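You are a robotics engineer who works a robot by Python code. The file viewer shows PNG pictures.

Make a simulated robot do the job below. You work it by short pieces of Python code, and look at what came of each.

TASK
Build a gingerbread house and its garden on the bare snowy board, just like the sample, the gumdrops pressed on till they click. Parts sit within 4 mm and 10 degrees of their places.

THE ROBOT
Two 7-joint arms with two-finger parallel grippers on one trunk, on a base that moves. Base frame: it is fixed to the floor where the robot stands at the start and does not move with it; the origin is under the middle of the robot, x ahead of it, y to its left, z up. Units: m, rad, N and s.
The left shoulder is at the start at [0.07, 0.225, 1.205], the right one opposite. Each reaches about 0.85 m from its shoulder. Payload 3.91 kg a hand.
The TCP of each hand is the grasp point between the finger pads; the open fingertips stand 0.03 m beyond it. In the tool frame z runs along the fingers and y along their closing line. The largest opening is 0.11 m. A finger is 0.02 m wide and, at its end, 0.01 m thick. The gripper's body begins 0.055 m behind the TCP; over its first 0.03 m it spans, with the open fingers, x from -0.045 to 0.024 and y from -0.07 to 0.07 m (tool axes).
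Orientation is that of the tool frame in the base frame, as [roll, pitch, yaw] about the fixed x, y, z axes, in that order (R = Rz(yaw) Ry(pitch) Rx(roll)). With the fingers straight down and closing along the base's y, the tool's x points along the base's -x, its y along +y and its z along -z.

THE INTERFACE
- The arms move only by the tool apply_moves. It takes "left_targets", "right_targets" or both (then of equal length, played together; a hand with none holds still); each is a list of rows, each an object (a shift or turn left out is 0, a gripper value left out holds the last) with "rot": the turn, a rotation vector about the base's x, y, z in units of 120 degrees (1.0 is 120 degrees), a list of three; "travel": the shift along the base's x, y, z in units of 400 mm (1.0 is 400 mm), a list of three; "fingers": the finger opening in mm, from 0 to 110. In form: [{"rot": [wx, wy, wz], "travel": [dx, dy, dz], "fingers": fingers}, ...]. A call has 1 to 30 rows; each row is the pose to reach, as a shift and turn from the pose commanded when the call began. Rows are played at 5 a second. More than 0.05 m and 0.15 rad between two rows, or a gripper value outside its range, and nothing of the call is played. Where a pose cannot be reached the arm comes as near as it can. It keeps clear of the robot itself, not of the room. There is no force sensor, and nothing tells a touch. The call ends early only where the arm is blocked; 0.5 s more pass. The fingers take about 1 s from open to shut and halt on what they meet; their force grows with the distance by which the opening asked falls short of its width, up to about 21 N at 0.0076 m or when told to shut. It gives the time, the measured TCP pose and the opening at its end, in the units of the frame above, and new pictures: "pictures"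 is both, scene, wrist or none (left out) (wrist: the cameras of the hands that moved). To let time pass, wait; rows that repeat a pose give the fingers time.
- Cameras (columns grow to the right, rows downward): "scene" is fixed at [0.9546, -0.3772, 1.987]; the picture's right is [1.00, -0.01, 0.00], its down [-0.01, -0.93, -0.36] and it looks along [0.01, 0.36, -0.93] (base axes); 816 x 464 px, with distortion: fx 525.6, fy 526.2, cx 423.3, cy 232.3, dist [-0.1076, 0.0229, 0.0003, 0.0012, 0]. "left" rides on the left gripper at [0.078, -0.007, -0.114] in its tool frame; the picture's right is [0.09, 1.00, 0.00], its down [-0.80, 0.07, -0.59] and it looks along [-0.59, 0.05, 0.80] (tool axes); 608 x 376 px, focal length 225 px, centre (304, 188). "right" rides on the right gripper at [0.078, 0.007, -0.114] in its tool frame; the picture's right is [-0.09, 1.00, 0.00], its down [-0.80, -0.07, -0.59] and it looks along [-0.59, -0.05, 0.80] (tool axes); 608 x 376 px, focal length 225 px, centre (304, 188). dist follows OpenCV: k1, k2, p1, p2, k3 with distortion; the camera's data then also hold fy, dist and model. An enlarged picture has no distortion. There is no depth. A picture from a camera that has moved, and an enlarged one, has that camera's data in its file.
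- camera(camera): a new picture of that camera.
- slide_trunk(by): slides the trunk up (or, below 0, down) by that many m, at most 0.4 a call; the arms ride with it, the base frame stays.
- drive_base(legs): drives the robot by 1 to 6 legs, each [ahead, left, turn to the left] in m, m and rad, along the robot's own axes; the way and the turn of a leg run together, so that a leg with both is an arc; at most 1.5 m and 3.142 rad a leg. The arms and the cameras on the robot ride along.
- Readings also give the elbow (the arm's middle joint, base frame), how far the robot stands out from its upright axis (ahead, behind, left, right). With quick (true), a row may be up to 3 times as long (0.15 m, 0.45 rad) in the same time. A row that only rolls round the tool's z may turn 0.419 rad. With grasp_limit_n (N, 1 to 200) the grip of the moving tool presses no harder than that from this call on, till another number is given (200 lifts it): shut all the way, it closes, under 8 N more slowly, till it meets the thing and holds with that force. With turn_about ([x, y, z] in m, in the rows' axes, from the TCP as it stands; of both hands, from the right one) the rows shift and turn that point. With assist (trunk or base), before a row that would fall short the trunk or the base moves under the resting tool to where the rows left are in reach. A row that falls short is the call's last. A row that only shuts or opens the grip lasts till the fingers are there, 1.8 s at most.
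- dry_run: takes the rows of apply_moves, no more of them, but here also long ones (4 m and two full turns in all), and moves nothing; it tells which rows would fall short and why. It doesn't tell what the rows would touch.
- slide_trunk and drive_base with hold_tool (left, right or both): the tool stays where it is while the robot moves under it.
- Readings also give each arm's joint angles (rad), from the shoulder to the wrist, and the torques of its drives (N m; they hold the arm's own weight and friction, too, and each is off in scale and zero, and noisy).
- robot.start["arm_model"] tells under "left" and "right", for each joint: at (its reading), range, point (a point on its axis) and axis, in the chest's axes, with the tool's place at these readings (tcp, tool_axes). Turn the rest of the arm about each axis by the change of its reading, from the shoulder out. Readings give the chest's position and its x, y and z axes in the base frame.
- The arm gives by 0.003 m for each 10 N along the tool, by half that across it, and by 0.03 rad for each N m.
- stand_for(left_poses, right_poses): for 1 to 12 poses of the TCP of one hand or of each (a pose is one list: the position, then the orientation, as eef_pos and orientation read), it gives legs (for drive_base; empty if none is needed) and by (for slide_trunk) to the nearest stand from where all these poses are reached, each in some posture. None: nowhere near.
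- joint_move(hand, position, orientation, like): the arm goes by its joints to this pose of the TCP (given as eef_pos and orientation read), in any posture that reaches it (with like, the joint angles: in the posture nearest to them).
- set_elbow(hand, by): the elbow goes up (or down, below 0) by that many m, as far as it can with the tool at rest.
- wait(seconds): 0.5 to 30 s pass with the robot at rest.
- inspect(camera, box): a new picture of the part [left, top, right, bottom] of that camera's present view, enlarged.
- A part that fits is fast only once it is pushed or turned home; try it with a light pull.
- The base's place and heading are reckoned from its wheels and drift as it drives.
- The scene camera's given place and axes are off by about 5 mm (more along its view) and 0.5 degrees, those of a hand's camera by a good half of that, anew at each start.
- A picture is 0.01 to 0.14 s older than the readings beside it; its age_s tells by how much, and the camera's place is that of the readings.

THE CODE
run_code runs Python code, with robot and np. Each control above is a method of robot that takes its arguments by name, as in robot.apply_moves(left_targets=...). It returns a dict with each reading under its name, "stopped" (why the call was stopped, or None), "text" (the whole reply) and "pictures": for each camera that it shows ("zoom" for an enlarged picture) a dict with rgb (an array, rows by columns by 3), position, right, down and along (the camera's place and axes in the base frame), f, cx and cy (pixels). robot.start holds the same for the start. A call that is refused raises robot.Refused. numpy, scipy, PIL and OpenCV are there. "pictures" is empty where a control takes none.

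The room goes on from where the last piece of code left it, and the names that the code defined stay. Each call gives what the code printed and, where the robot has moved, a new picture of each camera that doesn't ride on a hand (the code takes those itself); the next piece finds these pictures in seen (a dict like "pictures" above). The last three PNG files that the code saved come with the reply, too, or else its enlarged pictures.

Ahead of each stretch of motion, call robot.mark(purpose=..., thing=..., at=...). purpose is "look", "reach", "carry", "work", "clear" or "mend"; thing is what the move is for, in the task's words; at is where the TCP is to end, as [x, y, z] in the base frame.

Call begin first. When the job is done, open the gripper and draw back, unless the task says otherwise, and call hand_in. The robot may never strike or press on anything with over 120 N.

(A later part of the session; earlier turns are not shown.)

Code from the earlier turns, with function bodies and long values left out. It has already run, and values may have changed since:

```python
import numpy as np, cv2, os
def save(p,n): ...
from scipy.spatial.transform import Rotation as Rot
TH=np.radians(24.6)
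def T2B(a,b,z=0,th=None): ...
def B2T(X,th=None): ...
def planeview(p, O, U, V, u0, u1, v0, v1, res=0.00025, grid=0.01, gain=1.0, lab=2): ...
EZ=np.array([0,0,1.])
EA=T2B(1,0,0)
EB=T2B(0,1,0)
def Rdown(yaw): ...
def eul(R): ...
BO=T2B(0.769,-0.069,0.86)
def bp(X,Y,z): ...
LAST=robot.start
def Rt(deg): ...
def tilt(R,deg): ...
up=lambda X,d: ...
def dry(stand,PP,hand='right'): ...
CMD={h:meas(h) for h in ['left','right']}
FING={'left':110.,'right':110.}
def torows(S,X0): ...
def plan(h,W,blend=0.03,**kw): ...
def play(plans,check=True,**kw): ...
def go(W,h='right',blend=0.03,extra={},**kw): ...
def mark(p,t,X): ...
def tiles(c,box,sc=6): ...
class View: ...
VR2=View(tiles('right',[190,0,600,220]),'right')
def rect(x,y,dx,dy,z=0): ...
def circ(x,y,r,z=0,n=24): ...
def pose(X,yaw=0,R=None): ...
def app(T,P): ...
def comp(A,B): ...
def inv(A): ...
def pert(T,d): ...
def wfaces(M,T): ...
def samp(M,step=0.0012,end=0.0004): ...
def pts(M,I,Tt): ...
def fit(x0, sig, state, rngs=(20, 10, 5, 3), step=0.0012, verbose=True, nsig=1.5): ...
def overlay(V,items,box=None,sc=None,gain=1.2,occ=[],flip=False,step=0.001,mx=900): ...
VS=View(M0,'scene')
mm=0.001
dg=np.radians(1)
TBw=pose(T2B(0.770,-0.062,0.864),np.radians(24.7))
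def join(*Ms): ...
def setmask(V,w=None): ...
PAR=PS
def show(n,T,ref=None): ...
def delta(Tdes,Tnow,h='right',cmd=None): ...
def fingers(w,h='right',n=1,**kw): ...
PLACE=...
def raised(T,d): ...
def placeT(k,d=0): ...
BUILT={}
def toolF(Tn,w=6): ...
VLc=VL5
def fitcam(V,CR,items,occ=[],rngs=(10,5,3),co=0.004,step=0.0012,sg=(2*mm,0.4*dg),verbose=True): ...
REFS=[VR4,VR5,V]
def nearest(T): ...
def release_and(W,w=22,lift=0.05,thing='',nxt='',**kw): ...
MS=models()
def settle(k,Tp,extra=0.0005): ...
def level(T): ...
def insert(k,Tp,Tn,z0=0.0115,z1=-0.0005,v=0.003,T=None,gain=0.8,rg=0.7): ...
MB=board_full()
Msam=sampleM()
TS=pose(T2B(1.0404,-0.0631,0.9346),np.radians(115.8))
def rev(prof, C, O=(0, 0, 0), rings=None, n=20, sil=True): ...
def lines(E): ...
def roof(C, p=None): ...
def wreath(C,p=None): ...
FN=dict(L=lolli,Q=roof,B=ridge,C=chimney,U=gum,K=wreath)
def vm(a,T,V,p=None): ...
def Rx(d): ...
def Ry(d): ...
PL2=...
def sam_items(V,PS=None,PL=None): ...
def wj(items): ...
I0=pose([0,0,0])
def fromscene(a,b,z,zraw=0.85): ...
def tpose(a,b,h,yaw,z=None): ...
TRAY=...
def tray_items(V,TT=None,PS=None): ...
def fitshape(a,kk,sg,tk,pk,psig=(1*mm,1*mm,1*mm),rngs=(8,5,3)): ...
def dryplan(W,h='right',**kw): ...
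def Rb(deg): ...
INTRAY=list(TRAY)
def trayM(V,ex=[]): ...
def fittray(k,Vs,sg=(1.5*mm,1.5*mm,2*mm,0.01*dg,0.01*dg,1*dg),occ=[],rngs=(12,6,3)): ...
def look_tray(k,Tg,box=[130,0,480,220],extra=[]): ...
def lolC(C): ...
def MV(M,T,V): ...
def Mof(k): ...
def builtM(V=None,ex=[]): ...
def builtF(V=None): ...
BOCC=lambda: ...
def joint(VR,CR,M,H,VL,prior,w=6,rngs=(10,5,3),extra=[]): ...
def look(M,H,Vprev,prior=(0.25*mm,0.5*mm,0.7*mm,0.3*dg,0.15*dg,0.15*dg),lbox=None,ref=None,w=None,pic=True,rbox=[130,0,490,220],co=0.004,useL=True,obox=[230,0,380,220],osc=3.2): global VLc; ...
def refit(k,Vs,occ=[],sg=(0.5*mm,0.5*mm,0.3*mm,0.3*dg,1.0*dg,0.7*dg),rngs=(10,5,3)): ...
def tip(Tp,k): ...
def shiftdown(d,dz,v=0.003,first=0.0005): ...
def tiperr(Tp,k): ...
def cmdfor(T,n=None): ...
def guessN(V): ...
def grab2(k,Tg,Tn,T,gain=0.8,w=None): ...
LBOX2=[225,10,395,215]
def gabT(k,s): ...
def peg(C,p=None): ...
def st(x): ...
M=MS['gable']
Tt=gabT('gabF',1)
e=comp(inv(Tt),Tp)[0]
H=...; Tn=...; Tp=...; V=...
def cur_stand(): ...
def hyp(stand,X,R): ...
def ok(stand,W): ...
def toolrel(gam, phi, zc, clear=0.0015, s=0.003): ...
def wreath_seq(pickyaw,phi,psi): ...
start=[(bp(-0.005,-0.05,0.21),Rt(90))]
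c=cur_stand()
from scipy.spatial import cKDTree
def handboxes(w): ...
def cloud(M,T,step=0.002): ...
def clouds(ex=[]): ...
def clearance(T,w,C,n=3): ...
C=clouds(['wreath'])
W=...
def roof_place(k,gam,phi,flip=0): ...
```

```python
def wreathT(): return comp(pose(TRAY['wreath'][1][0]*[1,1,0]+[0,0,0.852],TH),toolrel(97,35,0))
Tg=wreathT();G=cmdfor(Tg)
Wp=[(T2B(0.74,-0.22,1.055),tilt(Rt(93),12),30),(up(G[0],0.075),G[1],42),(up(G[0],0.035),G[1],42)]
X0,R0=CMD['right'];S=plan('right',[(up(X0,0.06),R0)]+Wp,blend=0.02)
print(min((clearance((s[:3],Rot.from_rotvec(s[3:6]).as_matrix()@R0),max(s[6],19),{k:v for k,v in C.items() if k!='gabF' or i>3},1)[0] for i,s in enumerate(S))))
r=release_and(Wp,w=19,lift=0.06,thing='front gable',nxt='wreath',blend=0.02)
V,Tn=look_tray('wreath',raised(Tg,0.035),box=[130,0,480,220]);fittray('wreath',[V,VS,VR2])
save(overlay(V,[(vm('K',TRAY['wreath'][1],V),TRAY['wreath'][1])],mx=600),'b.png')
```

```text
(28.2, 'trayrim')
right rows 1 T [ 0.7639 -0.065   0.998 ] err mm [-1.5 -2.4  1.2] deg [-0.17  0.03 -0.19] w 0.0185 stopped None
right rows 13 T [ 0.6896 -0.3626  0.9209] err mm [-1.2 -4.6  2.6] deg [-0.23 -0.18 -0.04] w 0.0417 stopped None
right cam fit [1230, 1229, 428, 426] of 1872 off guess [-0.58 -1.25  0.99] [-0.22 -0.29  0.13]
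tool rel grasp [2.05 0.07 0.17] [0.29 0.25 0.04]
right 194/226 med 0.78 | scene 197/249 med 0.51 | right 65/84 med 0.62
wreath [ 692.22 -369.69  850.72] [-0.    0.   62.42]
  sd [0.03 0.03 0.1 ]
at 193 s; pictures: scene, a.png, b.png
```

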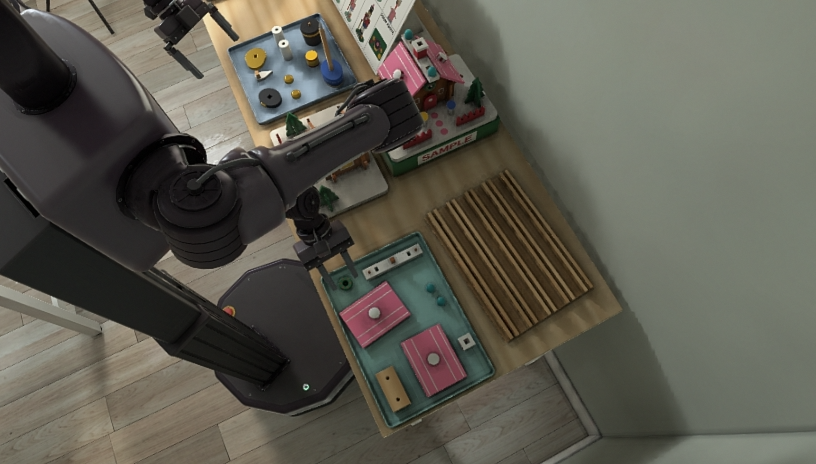

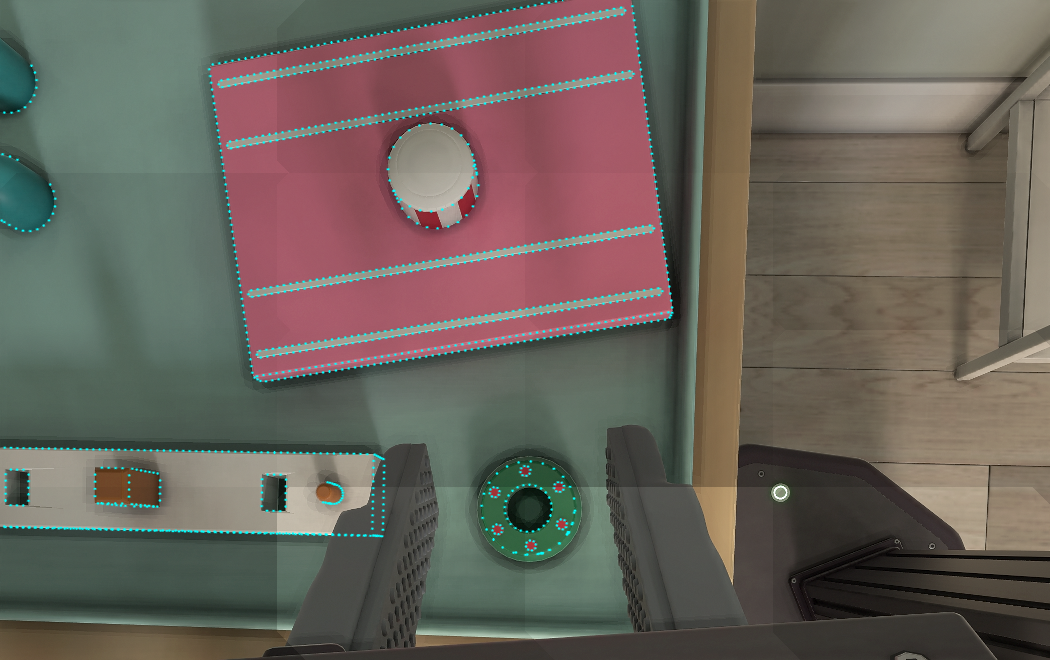

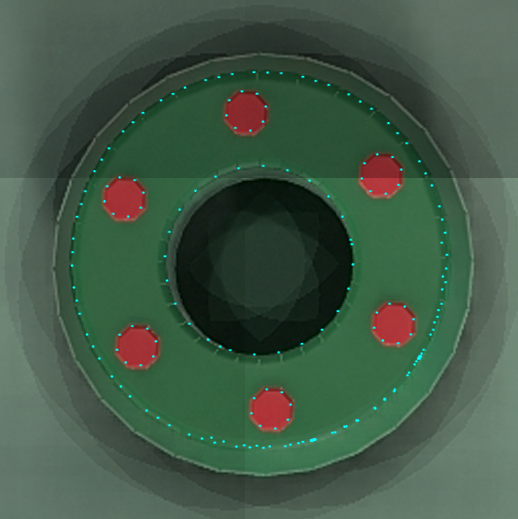

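```python
PAR['K'].update(ro=15.9,c=2.,ri=6.7,t=10.)
def wreath(C,p=None):
    p=p or PAR['K'];t=p['t'];c=p['c'];E=[]
    for i in range(6): E+=circ(p['br']*np.cos(i*np.pi/3),p['br']*np.sin(i*np.pi/3),p['bs'],t+0.2,n=8)
    return join(rev([(p['ri'],0),(p['ro']-c,0),(p['ro'],c),(p['ro'],t-c),(p['ro']-c,t),(p['ri'],t),(p['ri'],0)],C,rings=[1,2,3,4,5],n=24),lines(E))
FN['K']=wreath;TRAY['wreath']=('K',(TRAY['wreath'][1][0]*[1,1,0]+[0,0,0.852],TRAY['wreath'][1][1]))
PL2['wreath']=('K',pose([-0.0085,0,0.0882],R=Ry(-90)@Rot.from_euler('z',30,degrees=True).as_matrix()))
TV=[VS,VR2,V]
fitshape('K',['ro','ri','t','br','bs','c'],[1,1,1,.5,.3,.7],['wreath'],['wreath'],psig=(1*mm,1*mm,1*mm))
def wreathT(): return comp(pose(TRAY['wreath'][1][0]*[1,1,0]+[0,0,0.852],TH),toolrel(97,35,0,0.0018,0.002))
Tg=wreathT();G1=delta(Tg,Tn);G0=cmdfor(Tg);G=(0.7*G1[0]+0.3*G0[0],G1[1])
print(clearance(Tg,42,C))
r=go([(G[0],G[1],41)],v=0.012,v1=0.004)
V,Tn=look_tray('wreath',Tg)
```

```text
scene 192/242 med 0.60 | right 61/80 med 0.49 | right 204/232 med 0.47 | scene 153/189 med 0.32 | right 47/57 med 0.31
K {'ro': 15.82, 'ri': 6.89, 't': 9.22, 'br': 11.0, 'bs': 1.62, 'c': 1.91}
wreath [ 692.15 -369.49  852.34] [-0.    0.   62.51]
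  sample wreath [-9.   -0.1  88.13] [-90. -60.  90.]
[(7.3, 'trayrim'), (10.5, 'ridge'), (33.6, 'roof1')]
right rows 4 T [ 0.6891 -0.3602  0.8864] err mm [-1.5 -3.2  3.8] deg [ 0.13 -0.06 -0.09] w 0.0417 stopped None
right cam fit [916, 915, 915, 914] of 1420 off guess [ 0.36 -1.15 -0.29] [ 0.33 -0.07  0.13]
tool rel grasp [ 0.04 -0.49  0.43] [ 0.14 -0.34 -0.05]
at 194 s; pictures: scene, a.png
```

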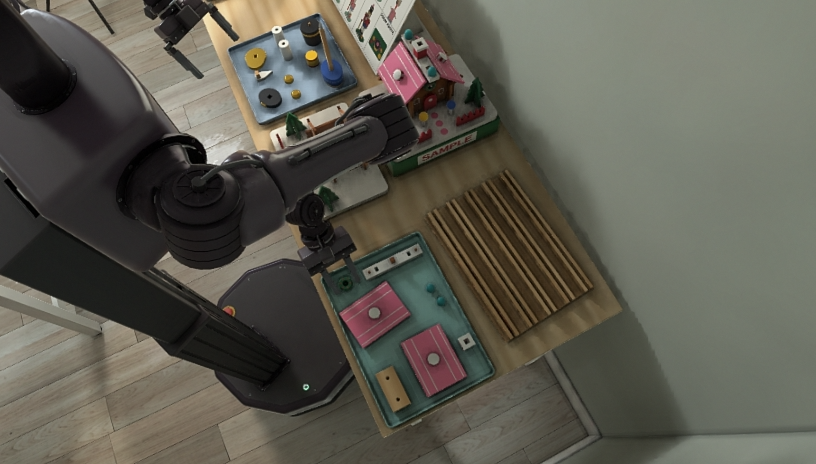

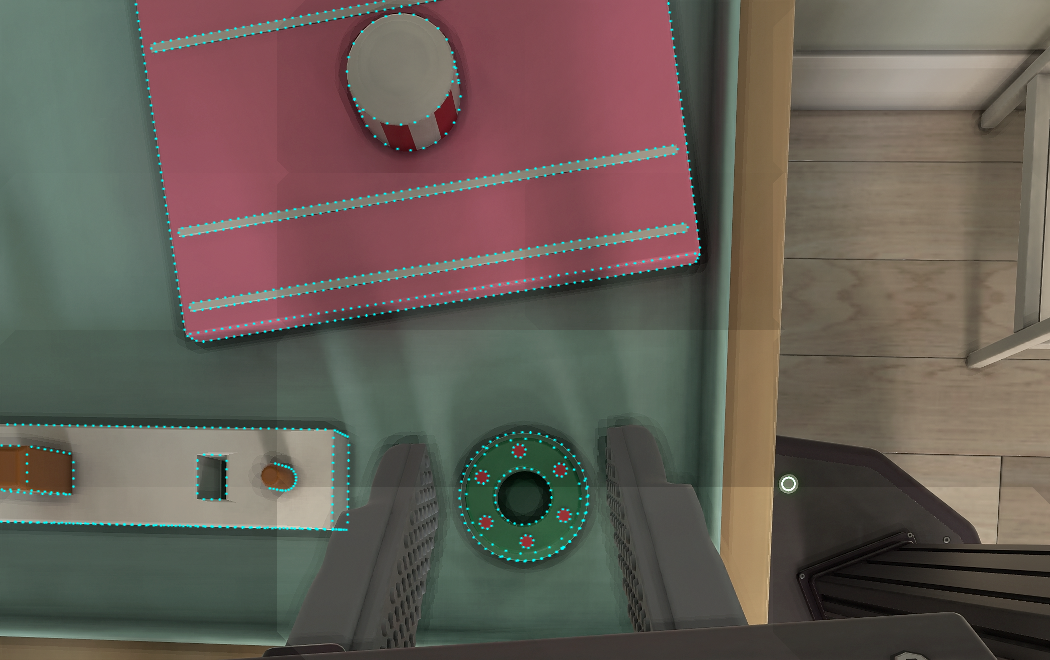

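```python
fingers(0);INTRAY.remove('wreath')
H=comp(inv(Tn),TRAY['wreath'][1]);H=(H[0]*[1,0,1],H[1]);show('H',H,I0)
MS['wreath']=wreath;MS['peg']=peg;BUILT['peg']=BUILT['gabF'];PLACE['peg']=PLACE['gabF']
Tpeg=comp(level(BUILT['gabF']),pose([-0.003,0,0.0921],R=Ry(-90)))
Bt=comp(comp(Tpeg,pose([0,0,0],np.radians(-30))),toolrel(0,35,0,0.0018,0.002))
Tw_=comp(Bt,H);yaw=eul(comp(inv(Tpeg),Tw_)[1])[2];print('phase',np.degrees(yaw))
Tt=comp(Tpeg,pose([0,0,0],yaw))
def along(T,d): return (T[0]+T[1][:,2]*d,T[1])
Th=comp(along(Tt,0.021),inv(H));G=cmdfor(Th);X0,R0=CMD['right']
mid=Rot.from_rotvec(0.55*Rot.from_matrix(G[1]@R0.T).as_rotvec()).as_matrix()@R0
Wp=[(up(X0,0.07),R0),(T2B(0.675,-0.24,1.015),mid),(G[0]-EA*0.025+EZ*0.018,G[1]),G]
C=clouds(['wreath']);S=plan('right',Wp,blend=0.02)
for s in S[3:]:
    T=(s[:3],Rot.from_rotvec(s[3:6]).as_matrix()@R0);c0=app(T,H[0]);print(clearance(T,32,C,1),min((round(float(np.linalg.norm(P-c0,axis=1).min())*1000),k) for k,P in C.items()),end='; ')
mark('carry','wreath',G[0])
r=go(Wp,blend=0.02)
WPR=(0.8*mm,0.8*mm,0.8*mm,2*dg,2*dg,2*dg)
V,Tn,Tp,H=look(wreath,H,nearest(CMD['right']),prior=WPR,ref=Tt,lbox=LBOX2,co=0.005,obox=[200,40,410,220],osc=3.2);REFS.append(V)
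```

```text
right rows 1 T [ 0.6887 -0.3605  0.8863] err mm [-1.9 -3.5  3.7] deg [-0.11 -0.04 -0.  ] w 0.0302 stopped None
H [-9.05  0.   31.96] [-149.26   16.86 -116.16]
phase -89.20685287179822
[(66.4, 'trayrim')] (67, 'trayrim'); [(72.7, 'trayrim')] (73, 'trayrim'); [(82.2, 'trayrim')] (82, 'trayrim'); [(90.7, 'trayrim')] (93, 'trayrim'); [(100.8, 'trayrim')] (105, 'trayrim'); [(103.5, 'treeR')] (106, 'treeR'); [(94.2, 'treeR2')] (98, 'treeR'); [(84.8, 'treeR2')] (89, 'treeR2'); [(78.2, 'treeR2')] (81, 'treeR2'); [(67.9, 'treeR2')] (69, 'treeR2'); [(57.5, 'treeR2')] (54, 'treeR2'); [(46.0, 'treeR2')] (46, 'treeR2'); [(36.8, 'treeR2')] (44, 'treeR2'); [(33.3, 'treeR2')] (51, 'treeR2'); [(39.6, 'treeR2')] (56, 'gabF'); [(48.2, 'wallR')] (50, 'gabF'); [(44.4, 'peg')] (42, 'peg'); [(38.4, 'peg')] (35, 'peg'); [(22.1, 'peg')] (17, 'peg'); [(15.8, 'peg')] (7, 'peg'); Traceback (most recent call last):
  File "code96", line 17, in <module>
    r=go(Wp,blend=0.02)
  File "code24", line 50, in go
    def go(W,h='right',blend=0.03,extra={},**kw): return play({h:plan(h,W,blend,**kw)},**extra)
                                                         ~~~~^^^^^^^^^^^^^^^^^^^^^^^^^^^^^^^^^^
  File "code24", line 41, in play
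    if 'every row' not in t: raise RuntimeError('DRY: '+t)
                             ^^^^^^^^^^^^^^^^^^^^^^^^^^^^^
RuntimeError: DRY: right hand would fall short: row 11, 12, 13, 14, 15 (row 11: joint 5, 7 at its end (1 is at the shoulder); short by 0.005 m and 0.035 rad; another posture of the arm reaches the last pose; with assist the robot looks for a place from which the rows are in reach)
at 195 s; pictures: scene
```

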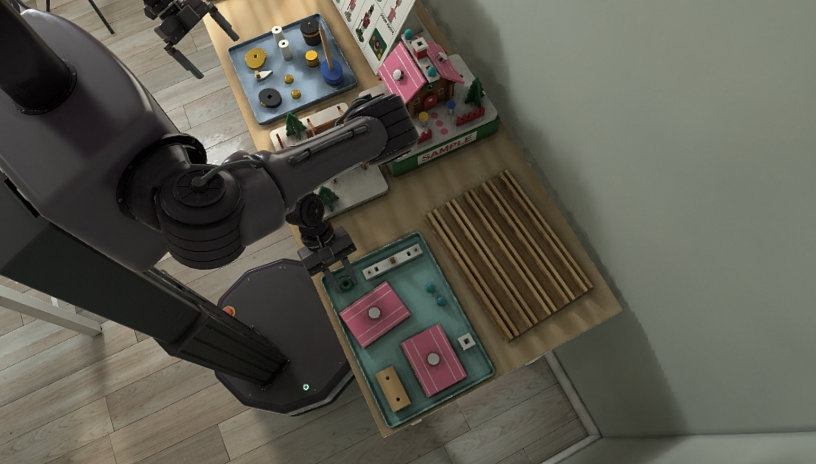

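```python
def dryS(S,h='right'):
    try: t=robot.dry_run(**{h+'_targets':torows(S,CMD[h][0])})['text']
    except robot.Refused as e: return 'REFUSED '+str(e)
    return 'ok' if 'every row' in t else t[29:120]
print(LAST['right_joint angles'])
def slerpR(A,B,t): return Rot.from_rotvec(t*Rot.from_matrix(B@A.T).as_rotvec()).as_matrix()@A
cands=[]
for psi in (-30,-40,-50):
    Tt_=comp(Tpeg,pose([0,0,0],yaw+np.radians(psi+30)));G=cmdfor(comp(along(Tt_,0.021),inv(H)));Ge=cmdfor(comp(along(Tt_,0.0),inv(H)))
    for nm,mids in dict(a=[(T2B(0.675,-0.24,1.015),slerpR(R0,G[1],0.55))],b=[(T2B(0.70,-0.24,1.02),slerpR(R0,G[1],0.35))],c=[(T2B(0.70,-0.26,1.02),Rt(90))],d=[(T2B(0.70,-0.26,1.02),Rt(90)),(T2B(0.70,-0.14,1.02),Rot.from_rotvec(-EB*0.5).as_matrix()@Rt(75))],e=[(T2B(0.71,-0.24,1.02),Rot.from_rotvec(-EB*0.3).as_matrix()@Rt(85))]).items():
        Wp=[(up(X0,0.07),R0)]+mids+[(G[0]-EA*0.02+EZ*0.018,G[1]),G]
        S=plan('right',Wp+[Ge,(Ge[0]-EA*0.04,Ge[1])],blend=0.02);print(psi,nm,len(S),dryS(S[-30:]))
```

```text
[1.218, 0.124, -2.513, 1.763, -1.23, -0.26, 2.093]
-30 a 24 row 12, 13, 14, 15 (row 12: joint 5, 7 at its end (1 is at the shoulder); short by 0.015 m 
-30 b 24 row 11, 12, 13, 14, 15, 16 (row 11: joint 5, 7 at its end (1 is at the shoulder); short by 
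-30 c 26 ok
-30 d 27 row 11, 12, 13, 14, 15, 16, 17, 18, 19, 20, 21, 22, 23, 24, 25, 26, 27 (row 11: joint 5, 7 
-30 e 25 row 12, 13, 14 (row 12: joint 5, 7 at its end (1 is at the shoulder); short by 0.006 m and 
-40 a 25 ok
-40 b 25 ok
-40 c 26 ok
-40 d 29 row 12, 13, 14, 15, 16, 17, 18, 19, 20, 21, 22, 23, 24, 25, 26, 27, 28, 29 (row 12: joint 5
-40 e 26 ok
-50 a 26 ok
-50 b 26 row 19, 20, 21, 22, 23, 24, 25, 26 (row 19: joint 3, 7 at its end (1 is at the shoulder); s
-50 c 27 ok
-50 d 30 row 12, 13, 14, 15, 16, 17, 18, 19, 20, 21, 22, 23, 24, 25, 26, 27, 28, 29, 30 (row 12: joi
-50 e 27 row 20, 21, 22, 23, 24, 25, 26, 27 (row 20: joint 3, 7 at its end (1 is at the shoulder); s
at 195 s; pictures: scene
```

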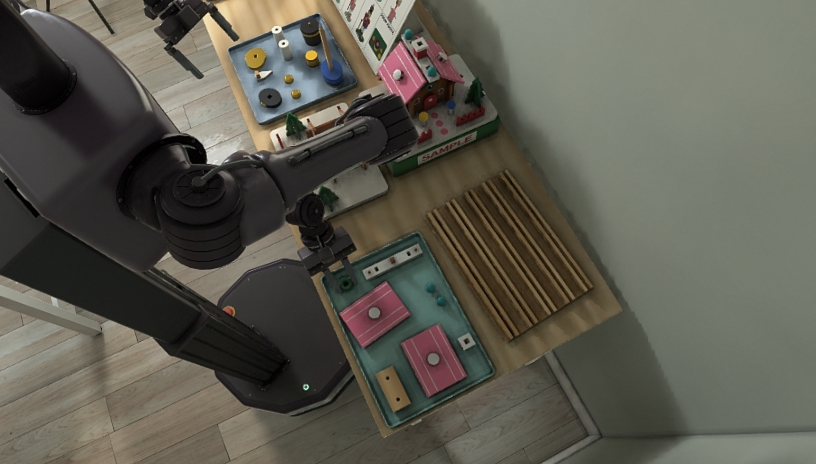

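```python
Tt=comp(Tpeg,pose([0,0,0],yaw+np.radians(-3)));G=cmdfor(comp(along(Tt,0.021),inv(H)))
Wp=[(up(X0,0.07),R0),(T2B(0.70,-0.26,1.02),Rt(90)),(G[0]-EA*0.02+EZ*0.018,G[1]),G]
S=plan('right',Wp,blend=0.02);cl=[]
for s in S[3:-2]:
    T=(s[:3],Rot.from_rotvec(s[3:6]).as_matrix()@R0);c0=app(T,H[0]);cl.append((clearance(T,32,C,1)[0],min((round(float(np.linalg.norm(P-c0,axis=1).min())*1000),k) for k,P in C.items())))
print(min(c[0] for c in cl),min(c[1] for c in cl),dryS(S))
assert min(c[0] for c in cl)[0]>15 and min(c[1] for c in cl)[0]>25
mark('carry','wreath',G[0])
r=play({'right':S});print(r['right_joint angles'])
WPR=(0.8*mm,0.8*mm,0.8*mm,2*dg,2*dg,2*dg)
V,Tn,Tp,H=look(wreath,H,nearest(CMD['right']),prior=WPR,ref=Tt,lbox=LBOX2,co=0.006,obox=[200,40,410,220],osc=3.2);REFS.append(V)
```

```text
(23.0, 'treeR2') (31, 'peg') ok
right rows 25 T [ 0.7102 -0.0708  0.9663] err mm [-0.2 -2.1  1.5] deg [0.09 0.11 0.01] w 0.0302 stopped None
[1.079, -0.065, -2.506, 1.712, 0.428, -1.796, 2.791]
left cam fit [1618, 1618, 1618, 1618] of 2377 off guess [-0.23 -0.24  0.23] [ 0.03 -0.   -0.03]
right cam fit [636, 630, 179, 143] of 1385 off guess [ 0.75 -2.91 -1.16] [0.19 0.07 0.07]
joint [1482, 1475, 1466, 1459, 1456] [(1336, 2895), (126, 273), (18, 39)]
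slip in hand [0.01 0.07 0.47] [ 1.13 -1.32 -0.26] sd [0.07 0.05 0.14] [0.37 0.52 0.21]
part rel place [ 1.76 -0.94 20.37] [ 0.61 -1.12 -0.7 ]
in tool [-8.83  0.03 31.54] [-147.84   17.85 -115.2 ]
at 201 s; pictures: scene, a.png
```

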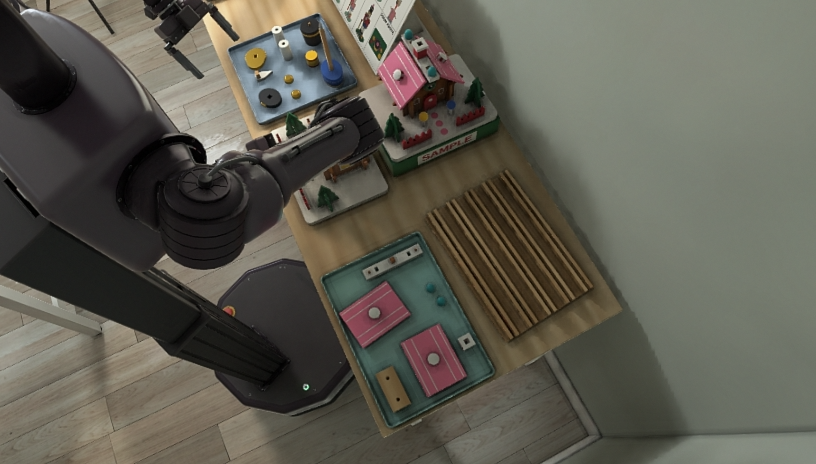

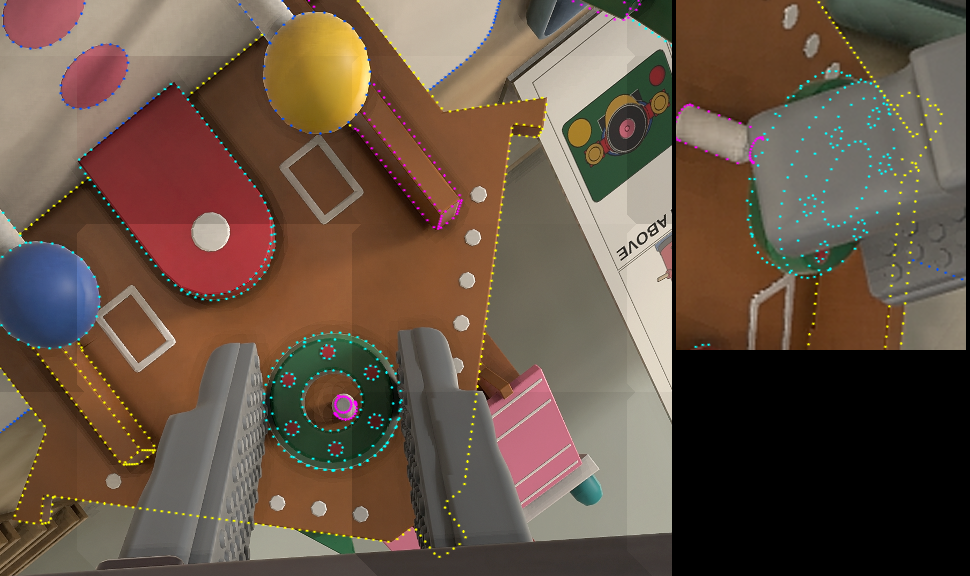

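```python
refit('gabF',[V,VLc],toolF(Tn,31)+wfaces(MV(wreath,Tp,V),Tp));BUILT['peg']=BUILT['gabF']
Tpeg=comp(BUILT['gabF'],pose([-0.003,0,0.0921],R=Ry(-90)))
def moveto(Pts,Tp,v=0.005):
    # translate the held part's origin through the given world points
    X0,R0=CMD['right'];return go([(X0+p-Tp[0],R0) for p in Pts],v=v,v0=v,v1=v*0.6,blend=0.002)
n=Tpeg[1][:,2];p0=Tpeg[0]
r=moveto([p0+n*0.017,p0+n*0.006-EZ*0.0005,p0+n*0.0008-EZ*0.0025],Tp)
V,Tn,Tp,H=look(wreath,H,V,prior=(0.3*mm,0.3*mm,0.5*mm,1*dg,1*dg,1*dg),ref=Tt,lbox=LBOX2,obox=[200,40,410,220],osc=3.2)
print('rel peg (a,b,z)',B2T(Tp[0]-p0)*1000)
```

```text
right 385/425 med 0.43 | left 552/580 med 0.45
gabF rel place [ 0.96 -0.38 -0.07] [-0.07 -0.35  0.01]
right rows 5 T [ 0.7292 -0.0702  0.965 ] err mm [-0.6 -3.5  1.8] deg [0.09 0.11 0.12] w 0.0302 stopped None
left cam fit [1627, 1627, 1626, 1626] of 2400 off guess [-0.32  0.16 -0.17] [-0.02 -0.01  0.02]
right cam fit [579, 578, 576, 573] of 1082 off guess [ 0.22  0.55 -0.27] [-0.03 -0.03  0.05]
joint [1337, 1335, 1334, 1332, 1329] [(1191, 2234), (127, 277), (18, 33)]
slip in hand [-0.    0.   -0.09] [ 0.13 -0.17 -0.14] sd [0.06 0.05 0.14] [0.36 0.48 0.22]
part rel place [-0.76 -2.8   0.65] [ 0.76 -1.23 -0.82]
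in tool [-8.89  0.03 31.61] [-147.65   17.91 -114.99]
rel peg (a,b,z) [-0.4877  0.6994 -2.6729]
at 202 s; pictures: scene, a.png
```

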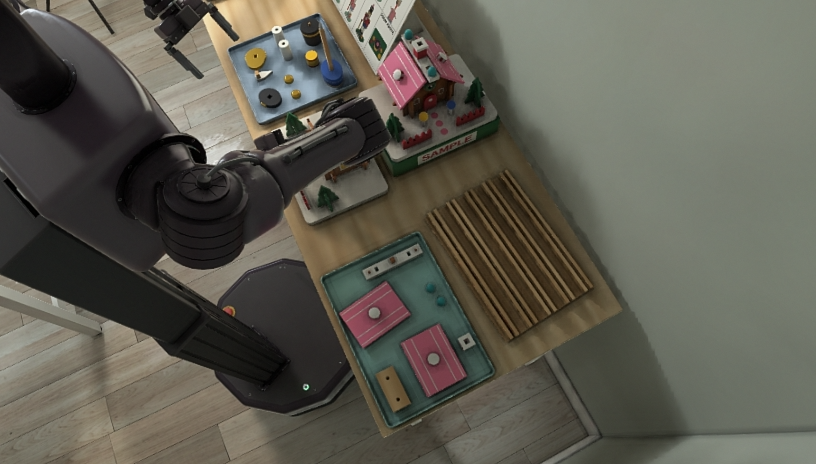

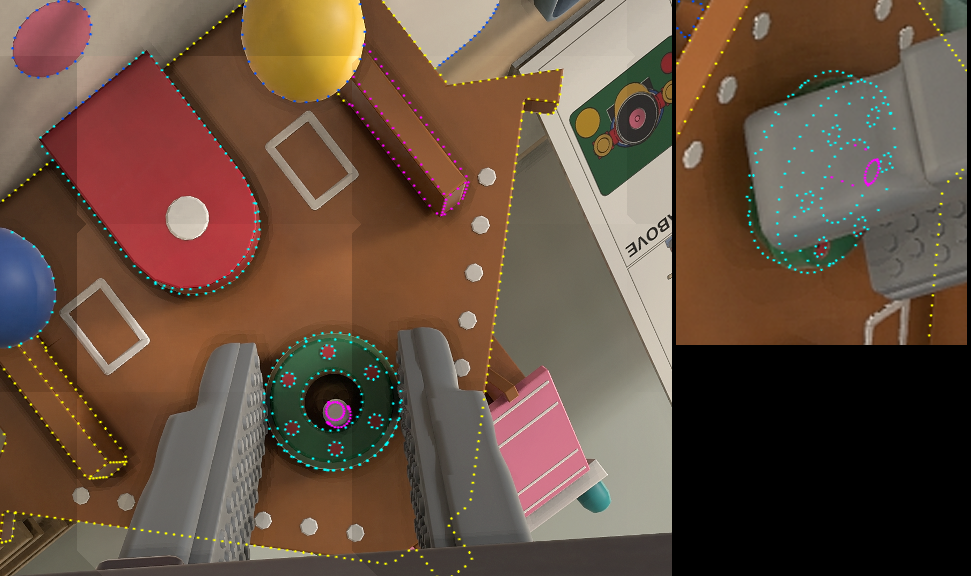

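```python
PLACE['wreath']=PL2['wreath'][1];BUILT['wreath']=(Tp[0]-EZ*0.001,Tp[1])
X0,R0=CMD['right']
ret=[(X0-EA*0.03-R0[:,2]*0.01+EZ*0.01,R0,42),(T2B(0.70,-0.26,1.03),Rt(90),42)]
def roof_pick(j,gam,phi,s=0.004,clear=0.0018):
    T=TRAY[j][1];best=None
    for f in (0,180):
        A=comp(comp(T,pose([0,0,0],np.radians(f))),toolrel(gam,phi,0.0062,clear,s if phi else 0))
        yaw=np.degrees(np.arctan2(-B2T(A[1][:,0])[1],-B2T(A[1][:,0])[0]))%360
        if 60<yaw<240: best=(A,f)
    return best
def roof_place(k,gam,phi,s=0.004,clear=0.0018): return comp(placeT(k),toolrel(gam,phi,0.0062,clear,s if phi else 0))
C=clouds()
for j,k,phi in [('roof2','roofR',0),('roof1','roofR',0),('roof1','roofL',-35),('roof1','roofL',-40),('roof1','roofL',-45),('roof2','roofL',-35),('roof2','roofL',-40),('roof2','roofL',-45)]:
    A,f=roof_pick(j,90,phi);B=roof_place(k,90,phi);n=placeT(k)[1][:,2]
    W=ret+[(up(A[0],0.08),A[1]),A,(up(A[0],0.12),A[1]),(T2B(0.80,-0.28,1.1),B[1]),(up(B[0],0.07),B[1]),(B[0]+n*0.02,B[1]),B,(B[0]-B[1][:,2]*0.05,B[1])]
    print(j,k,phi,f,dry(None,W)[:150],clearance(A,40,{a:b for a,b in C.items() if a!=j},2),clearance(B,40,C,2))
```

```text
roof2 roofR 0 0 every row is in reach [(46.7, 'trayrim'), (53.3, 'chimney')] [(10.3, 'gabF'), (10.9, 'gabB')]
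roof1 roofR 0 0 every row is in reach [(40.5, 'trayrim'), (63.2, 'ridge')] [(10.3, 'gabF'), (10.9, 'gabB')]
roof1 roofL -35 0 every row is in reach [(42.8, 'trayrim'), (56.7, 'roof2')] [(9.8, 'gabB'), (10.7, 'gabF')]
roof1 roofL -40 0 every row is in reach [(42.6, 'trayrim'), (44.8, 'roof2')] [(9.8, 'gabB'), (10.7, 'gabF')]
roof1 roofL -45 0 every row is in reach [(34.1, 'roof2'), (42.4, 'trayrim')] [(9.8, 'gabB'), (10.7, 'gabF')]
roof2 roofL -35 0 every row is in reach [(35.7, 'chimney'), (45.5, 'trayrim')] [(9.8, 'gabB'), (10.7, 'gabF')]
roof2 roofL -40 0 every row is in reach [(31.2, 'chimney'), (45.2, 'trayrim')] [(9.8, 'gabB'), (10.7, 'gabF')]
roof2 roofL -45 0 every row is in reach [(26.4, 'chimney'), (44.9, 'trayrim')] [(9.8, 'gabB'), (10.7, 'gabF')]
at 202 s; pictures: scene
```

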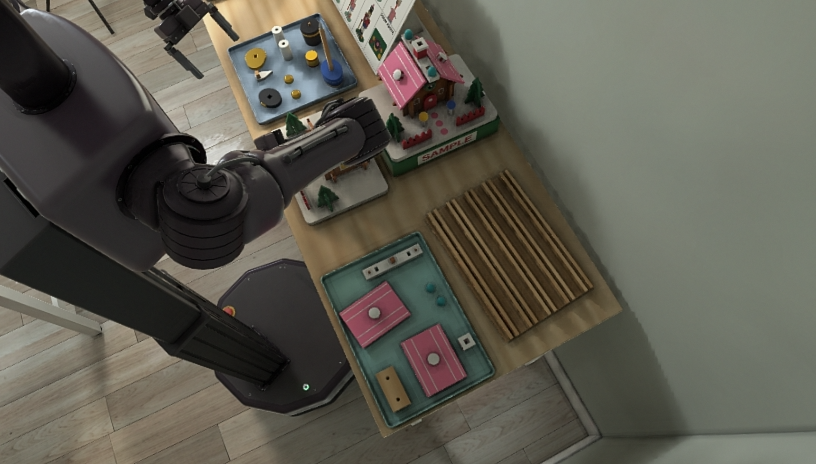

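```python
Tg,f=roof_pick('roof2',90,0,clear=0.002);G=cmdfor(Tg)
Wp=[(X0-EA*0.03-R0[:,2]*0.01+EZ*0.012,R0,42),(T2B(0.70,-0.26,1.03),Rt(90),42),(up(G[0],0.05),G[1],40),(up(G[0],0.02),G[1],40)]
FING0=FING['right'];FING['right']=42.;S=plan('right',Wp,blend=0.018);FING['right']=FING0
cl=[clearance((s[:3],Rot.from_rotvec(s[3:6]).as_matrix()@R0),42,{k:v for k,v in C.items() if k not in('roof2','wreath','peg','gabF')},1)[0] for s in S];print(len(S),min(cl),dryS(S))
assert min(cl)[0]>10 and dryS(S)=='ok'
mark('clear','wreath',Wp[0][0]);fingers(42)
mark('reach','roof panel',G[0]);r=play({'right':S});print(r['right_joint angles'])
V,Tn=look_tray('roof2',raised(Tg,0.02))
VL=View(tiles('left',[250,60,370,170]),'left');setmask(VL);fitcam(VL,VLc.CR,[(MB,TBw)]+builtM(VLc,['wreath']),co=0.002,rngs=(6,3),step=0.002)
refit('wreath',[VL],sg=(1*mm,1*mm,1*mm,3*dg,3*dg,10*dg))
save(overlay(VL,[(MV(wreath,BUILT['wreath'],VL),BUILT['wreath'])],box=[250,60,370,170],flip=True,step=0.002),'b.png')
```

```text
33 (21.5, 'treeR2') REFUSED the rows must be a list of 1 to 30 entries
Traceback (most recent call last):
  File "code101", line 6, in <module>
    assert min(cl)[0]>10 and dryS(S)=='ok'
           ^^^^^^^^^^^^^^^^^^^^^^^^^^^^^^^
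AssertionError
at 202 s; pictures: none, as the robot has not moved
```

```python
Tg,f=roof_pick('roof1',90,0,clear=0.002);G=cmdfor(Tg)
Wp=[(X0-EA*0.03-R0[:,2]*0.01+EZ*0.012,R0,42),(T2B(0.70,-0.26,1.03),Rt(90),42),(up(G[0],0.055),G[1],40),(up(G[0],0.02),G[1],40)]
FING0=FING['right'];FING['right']=42.;S=plan('right',Wp,blend=0.018);FING['right']=FING0
cl=[clearance((s[:3],Rot.from_rotvec(s[3:6]).as_matrix()@R0),42,{k:v for k,v in C.items() if k not in('roof1','wreath','peg','gabF')},1)[0] for s in S];print(len(S),min(cl),dryS(S))
assert min(cl)[0]>10 and dryS(S)=='ok'
mark('clear','wreath',Wp[0][0]);fingers(42)
mark('reach','roof panel',G[0]);r=play({'right':S});print(r['right_joint angles'])
V,Tn=look_tray('roof1',raised(Tg,0.02))
VL=View(tiles('left',[250,60,370,170]),'left');setmask(VL);fitcam(VL,VLc.CR,[(MB,TBw)]+builtM(VLc,['wreath']),co=0.002,rngs=(6,3),step=0.002)
refit('wreath',[VL],sg=(1*mm,1*mm,1*mm,3*dg,3*dg,10*dg))
save(overlay(VL,[(MV(wreath,BUILT['wreath'],VL),BUILT['wreath'])],box=[250,60,370,170],flip=True,step=0.002),'b.png')
```

```text
25 (21.5, 'treeR2') ok
right rows 1 T [ 0.7298 -0.0703  0.9622] err mm [-0.  -3.5 -1. ] deg [-0.08  0.02 -0.01] w 0.0423 stopped None
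right rows 25 T [ 0.723  -0.4633  0.9156] err mm [-0.1 -2.  -0.2] deg [-0.03  0.11 -0.17] w 0.0403 stopped None
[1.087, 1.489, -2.239, 2.143, -0.501, -0.55, 0.572]
right cam fit [690, 643, 643, 638] of 1316 off guess [ 1.33 -0.37 -1.3 ] [ 0.01  0.11 -0.04]
tool rel grasp [ 0.55 -1.08  1.28] [-0.11 -0.03  0.05]
left cam fit [1303, 1302, 1302, 1301] of 1984 off guess [ 0.54 -1.11  0.21] [0.04 0.04 0.01]
left 211/306 med 0.57
wreath rel place [-0.13 -0.02 -0.68] [   0.1    -0.84 -116.45]
at 209 s; pictures: scene, a.png, b.png
```

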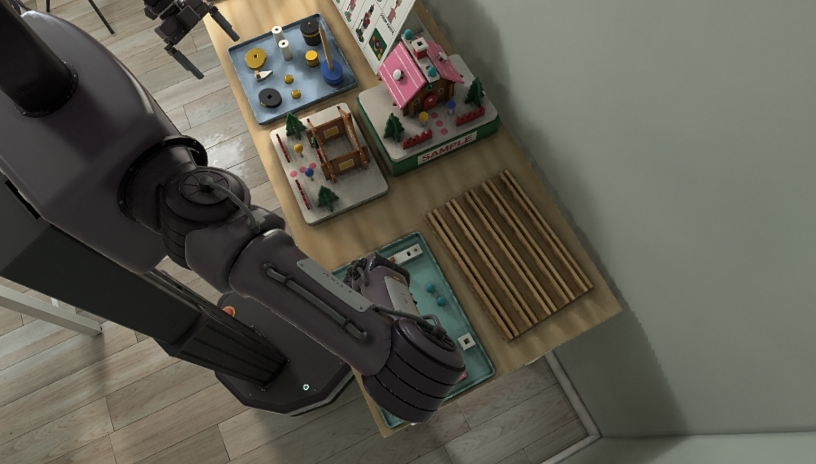

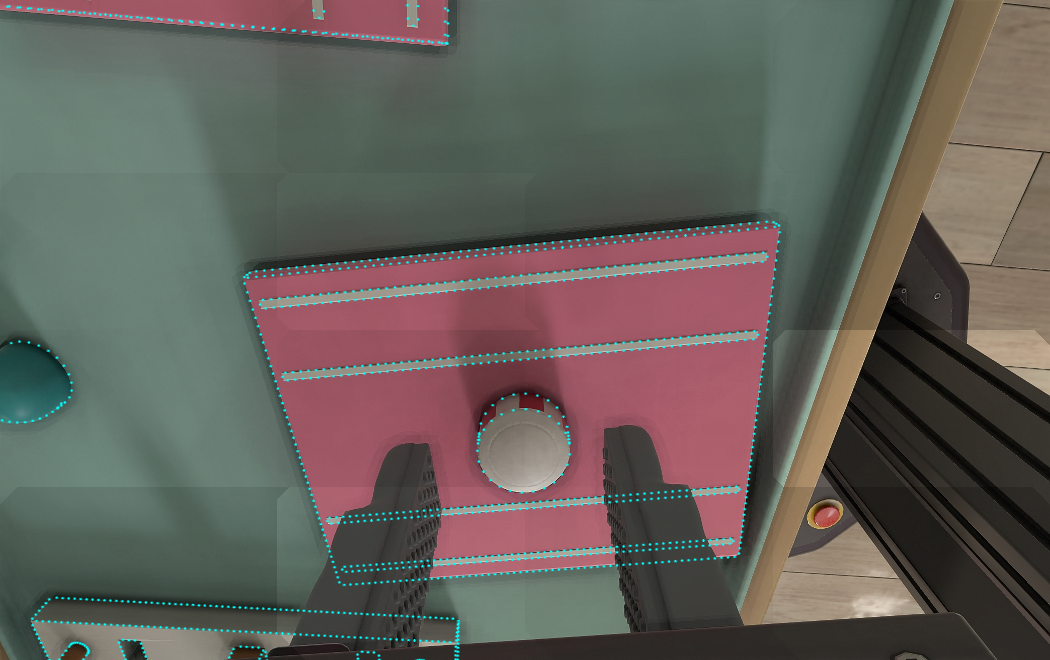

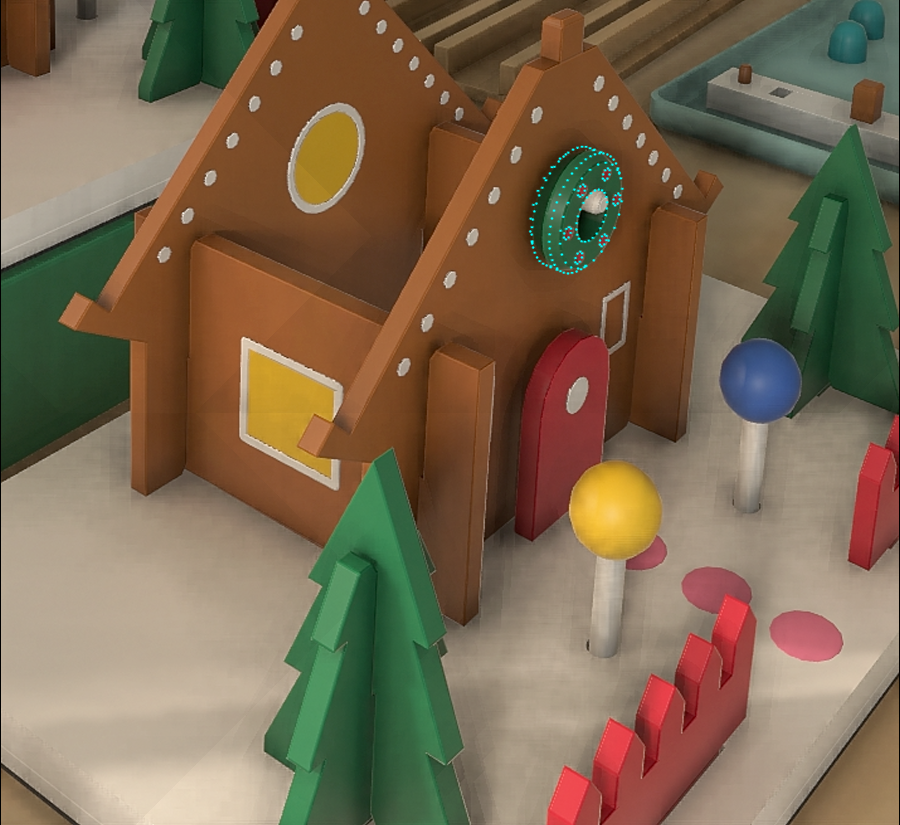

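```python
def approach(Tg,Tn,w,a=0.65,v=0.008):
    G1=delta(Tg,Tn);G0=cmdfor(Tg);return go([(a*G1[0]+(1-a)*G0[0],G1[1],w)],v=v,v1=0.004)
r=approach(Tg,Tn,36)
V,Tn=look_tray('roof1',Tg)
e=comp(inv(Tg),Tn)[0];assert abs(e[1])<0.002 and abs(e[2])<0.002
fingers(0)
V2=View(tiles('right',[170,0,440,220]),'right');setmask(V2);V2.CR=V.CR;V2.C,V2.R=V.CR
Tq=comp(TRAY['roof1'][1],pose([0,0,0],np.radians(f)));Tq=(Tq[0]+Tn[1][:,1]*e[1],Tq[1]);Mq=MV(roof,Tq,V2)
x=fit(np.zeros(6),[1*mm]*3+[1*dg]*3,lambda x:[(V2,V2.CR,Mq,pert(Tq,x),[])],rngs=(14,8,4,3));H=comp(inv(Tn),pert(Tq,x));show('H',H,I0)
save(overlay(V2,[(Mq,pert(Tq,x))],box=[170,0,440,220],sc=3,step=0.002),'a.png')
```

```text
right rows 3 T [ 0.7212 -0.4617  0.8978] err mm [-0.8 -0.7  0.8] deg [-0.05  0.33 -0.21] w 0.0364 stopped None
right cam fit [642, 637, 589, 584] of 1148 off guess [-0.42  1.    1.14] [-0.14  0.11 -0.09]
tool rel grasp [-0.86  0.49 -1.08] [-0.12  0.13  0.08]
right rows 1 T [ 0.7211 -0.4629  0.899 ] err mm [-0.9 -1.9  2. ] deg [-0.    0.4  -0.21] w 0.0226 stopped None
right 728/933 med 0.25
H [ 0.29 -0.06 39.97] [-179.82    0.21  -90.1 ]
at 212 s; pictures: scene, a.png
```

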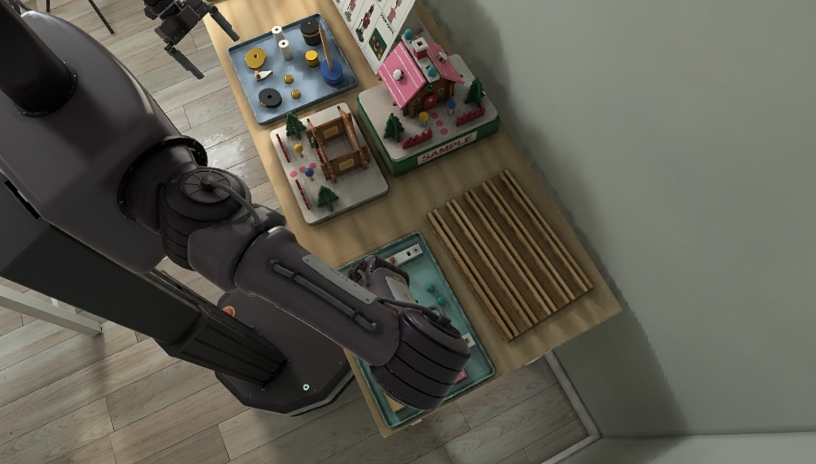

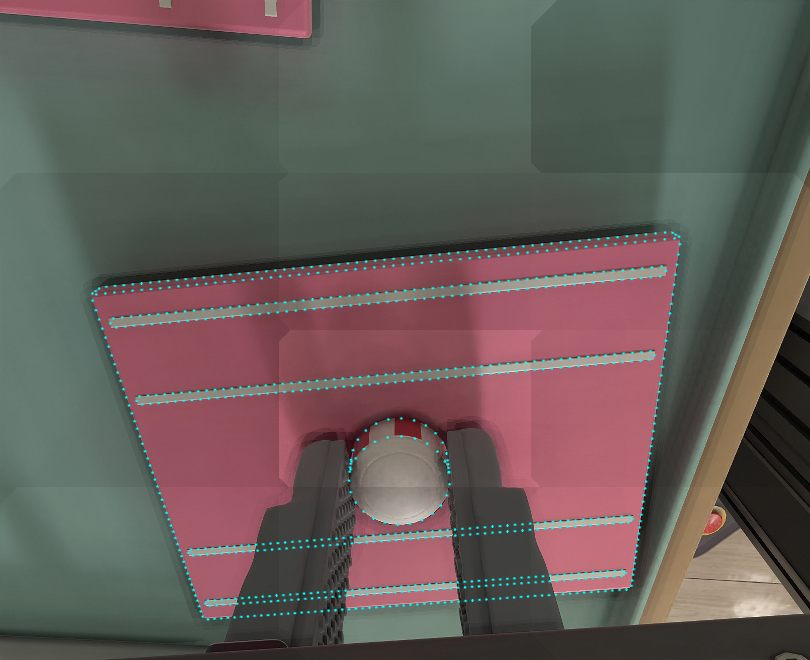

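```python
INTRAY.remove('roof1');MS['roofR']=MS['roofL']=roof
def pathcheck(S,H,M,w,C,skip0=2,skip1=0):
    X0,R0=CMD['right'];P=cloud(MV(M,I0,np.array([0.3,0.2,1.])),I0,0.004);tr={k:cKDTree(v) for k,v in C.items()};a=[];b=[]
    for s in S[skip0:len(S)-skip1]:
        T=(s[:3],Rot.from_rotvec(s[3:6]).as_matrix()@R0);a.append(clearance(T,w,C,1)[0]);Q=app(comp(T,H),P)
        b.append(min((round(float(t.query(Q)[0].min())*1000,1),k) for k,t in tr.items()))
    print('rows',len(S),'hand',min(a),'part',min(b),dryS(S));return min(a)[0],min(b)[0]
def offs(T,x=0,y=0,z=0): return comp(T,pose([x,y,z]))
Tt=placeT('roofR');G=cmdfor(comp(offs(Tt,0,0.003,0.025),inv(H)));X0,R0=CMD['right'];show('G',G)
Wp=[(up(X0,0.08),R0),(T2B(0.79,-0.30,1.04),slerpR(R0,G[1],0.7)),(G[0]+EZ*0.03-EB*0.015,G[1]),G]
C=clouds();S=plan('right',Wp,blend=0.02);a,b=pathcheck(S,H,roof,24,C);assert a>10 and b>10
mark('carry','roof panel',G[0]);r=play({'right':S})
RPR=(0.5*mm,0.8*mm,0.8*mm,1.5*dg,0.5*dg,1*dg)
V,Tn,Tp,H=look(roof,H,nearest(CMD['right']),prior=RPR,ref=Tt,lbox=LBOX2,co=0.006,obox=[150,0,460,220],osc=2.4);REFS.append(V)
save(planeview(VLc,Tp[0],Tp[1][:,0],Tp[1][:,1],-0.07,0.07,-0.055,0.055,0.00015,gain=1.5),'b.png')
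```

```text
G [ 805.36 -152.67 1004.95] [179.62  45.05 -65.39]
rows 13 hand (37.7, 'gabF') part (11.8, 'treeR2') ok
right rows 13 T [ 0.8047 -0.1546  1.0073] err mm [-0.7 -1.9  2.3] deg [-0.08  0.12 -0.27] w 0.0226 stopped None
left cam fit [1825, 1825, 1825, 1824] of 2761 off guess [ 0.28 -0.34  0.14] [0.01 0.02 0.01]
right cam fit [541, 541, 541, 541] of 933 off guess [ 0.35  0.58 -1.  ] [-0.    0.04 -0.2 ]
joint [2772, 2771, 2766, 2756, 2752] [(1195, 2094), (1017, 1633), (559, 891)]
slip in hand [-0.06 -0.01 -0.04] [-0.16 -0.18 -0.06] sd [0.02 0.01 0.02] [0.03 0.03 0.01]
part rel place [ 0.74  3.24 24.77] [-0.15 -0.18 -0.38]
in tool [ 0.3  -0.   40.01] [-179.98    0.38  -90.04]
at 215 s; pictures: scene, a.png, b.png
```

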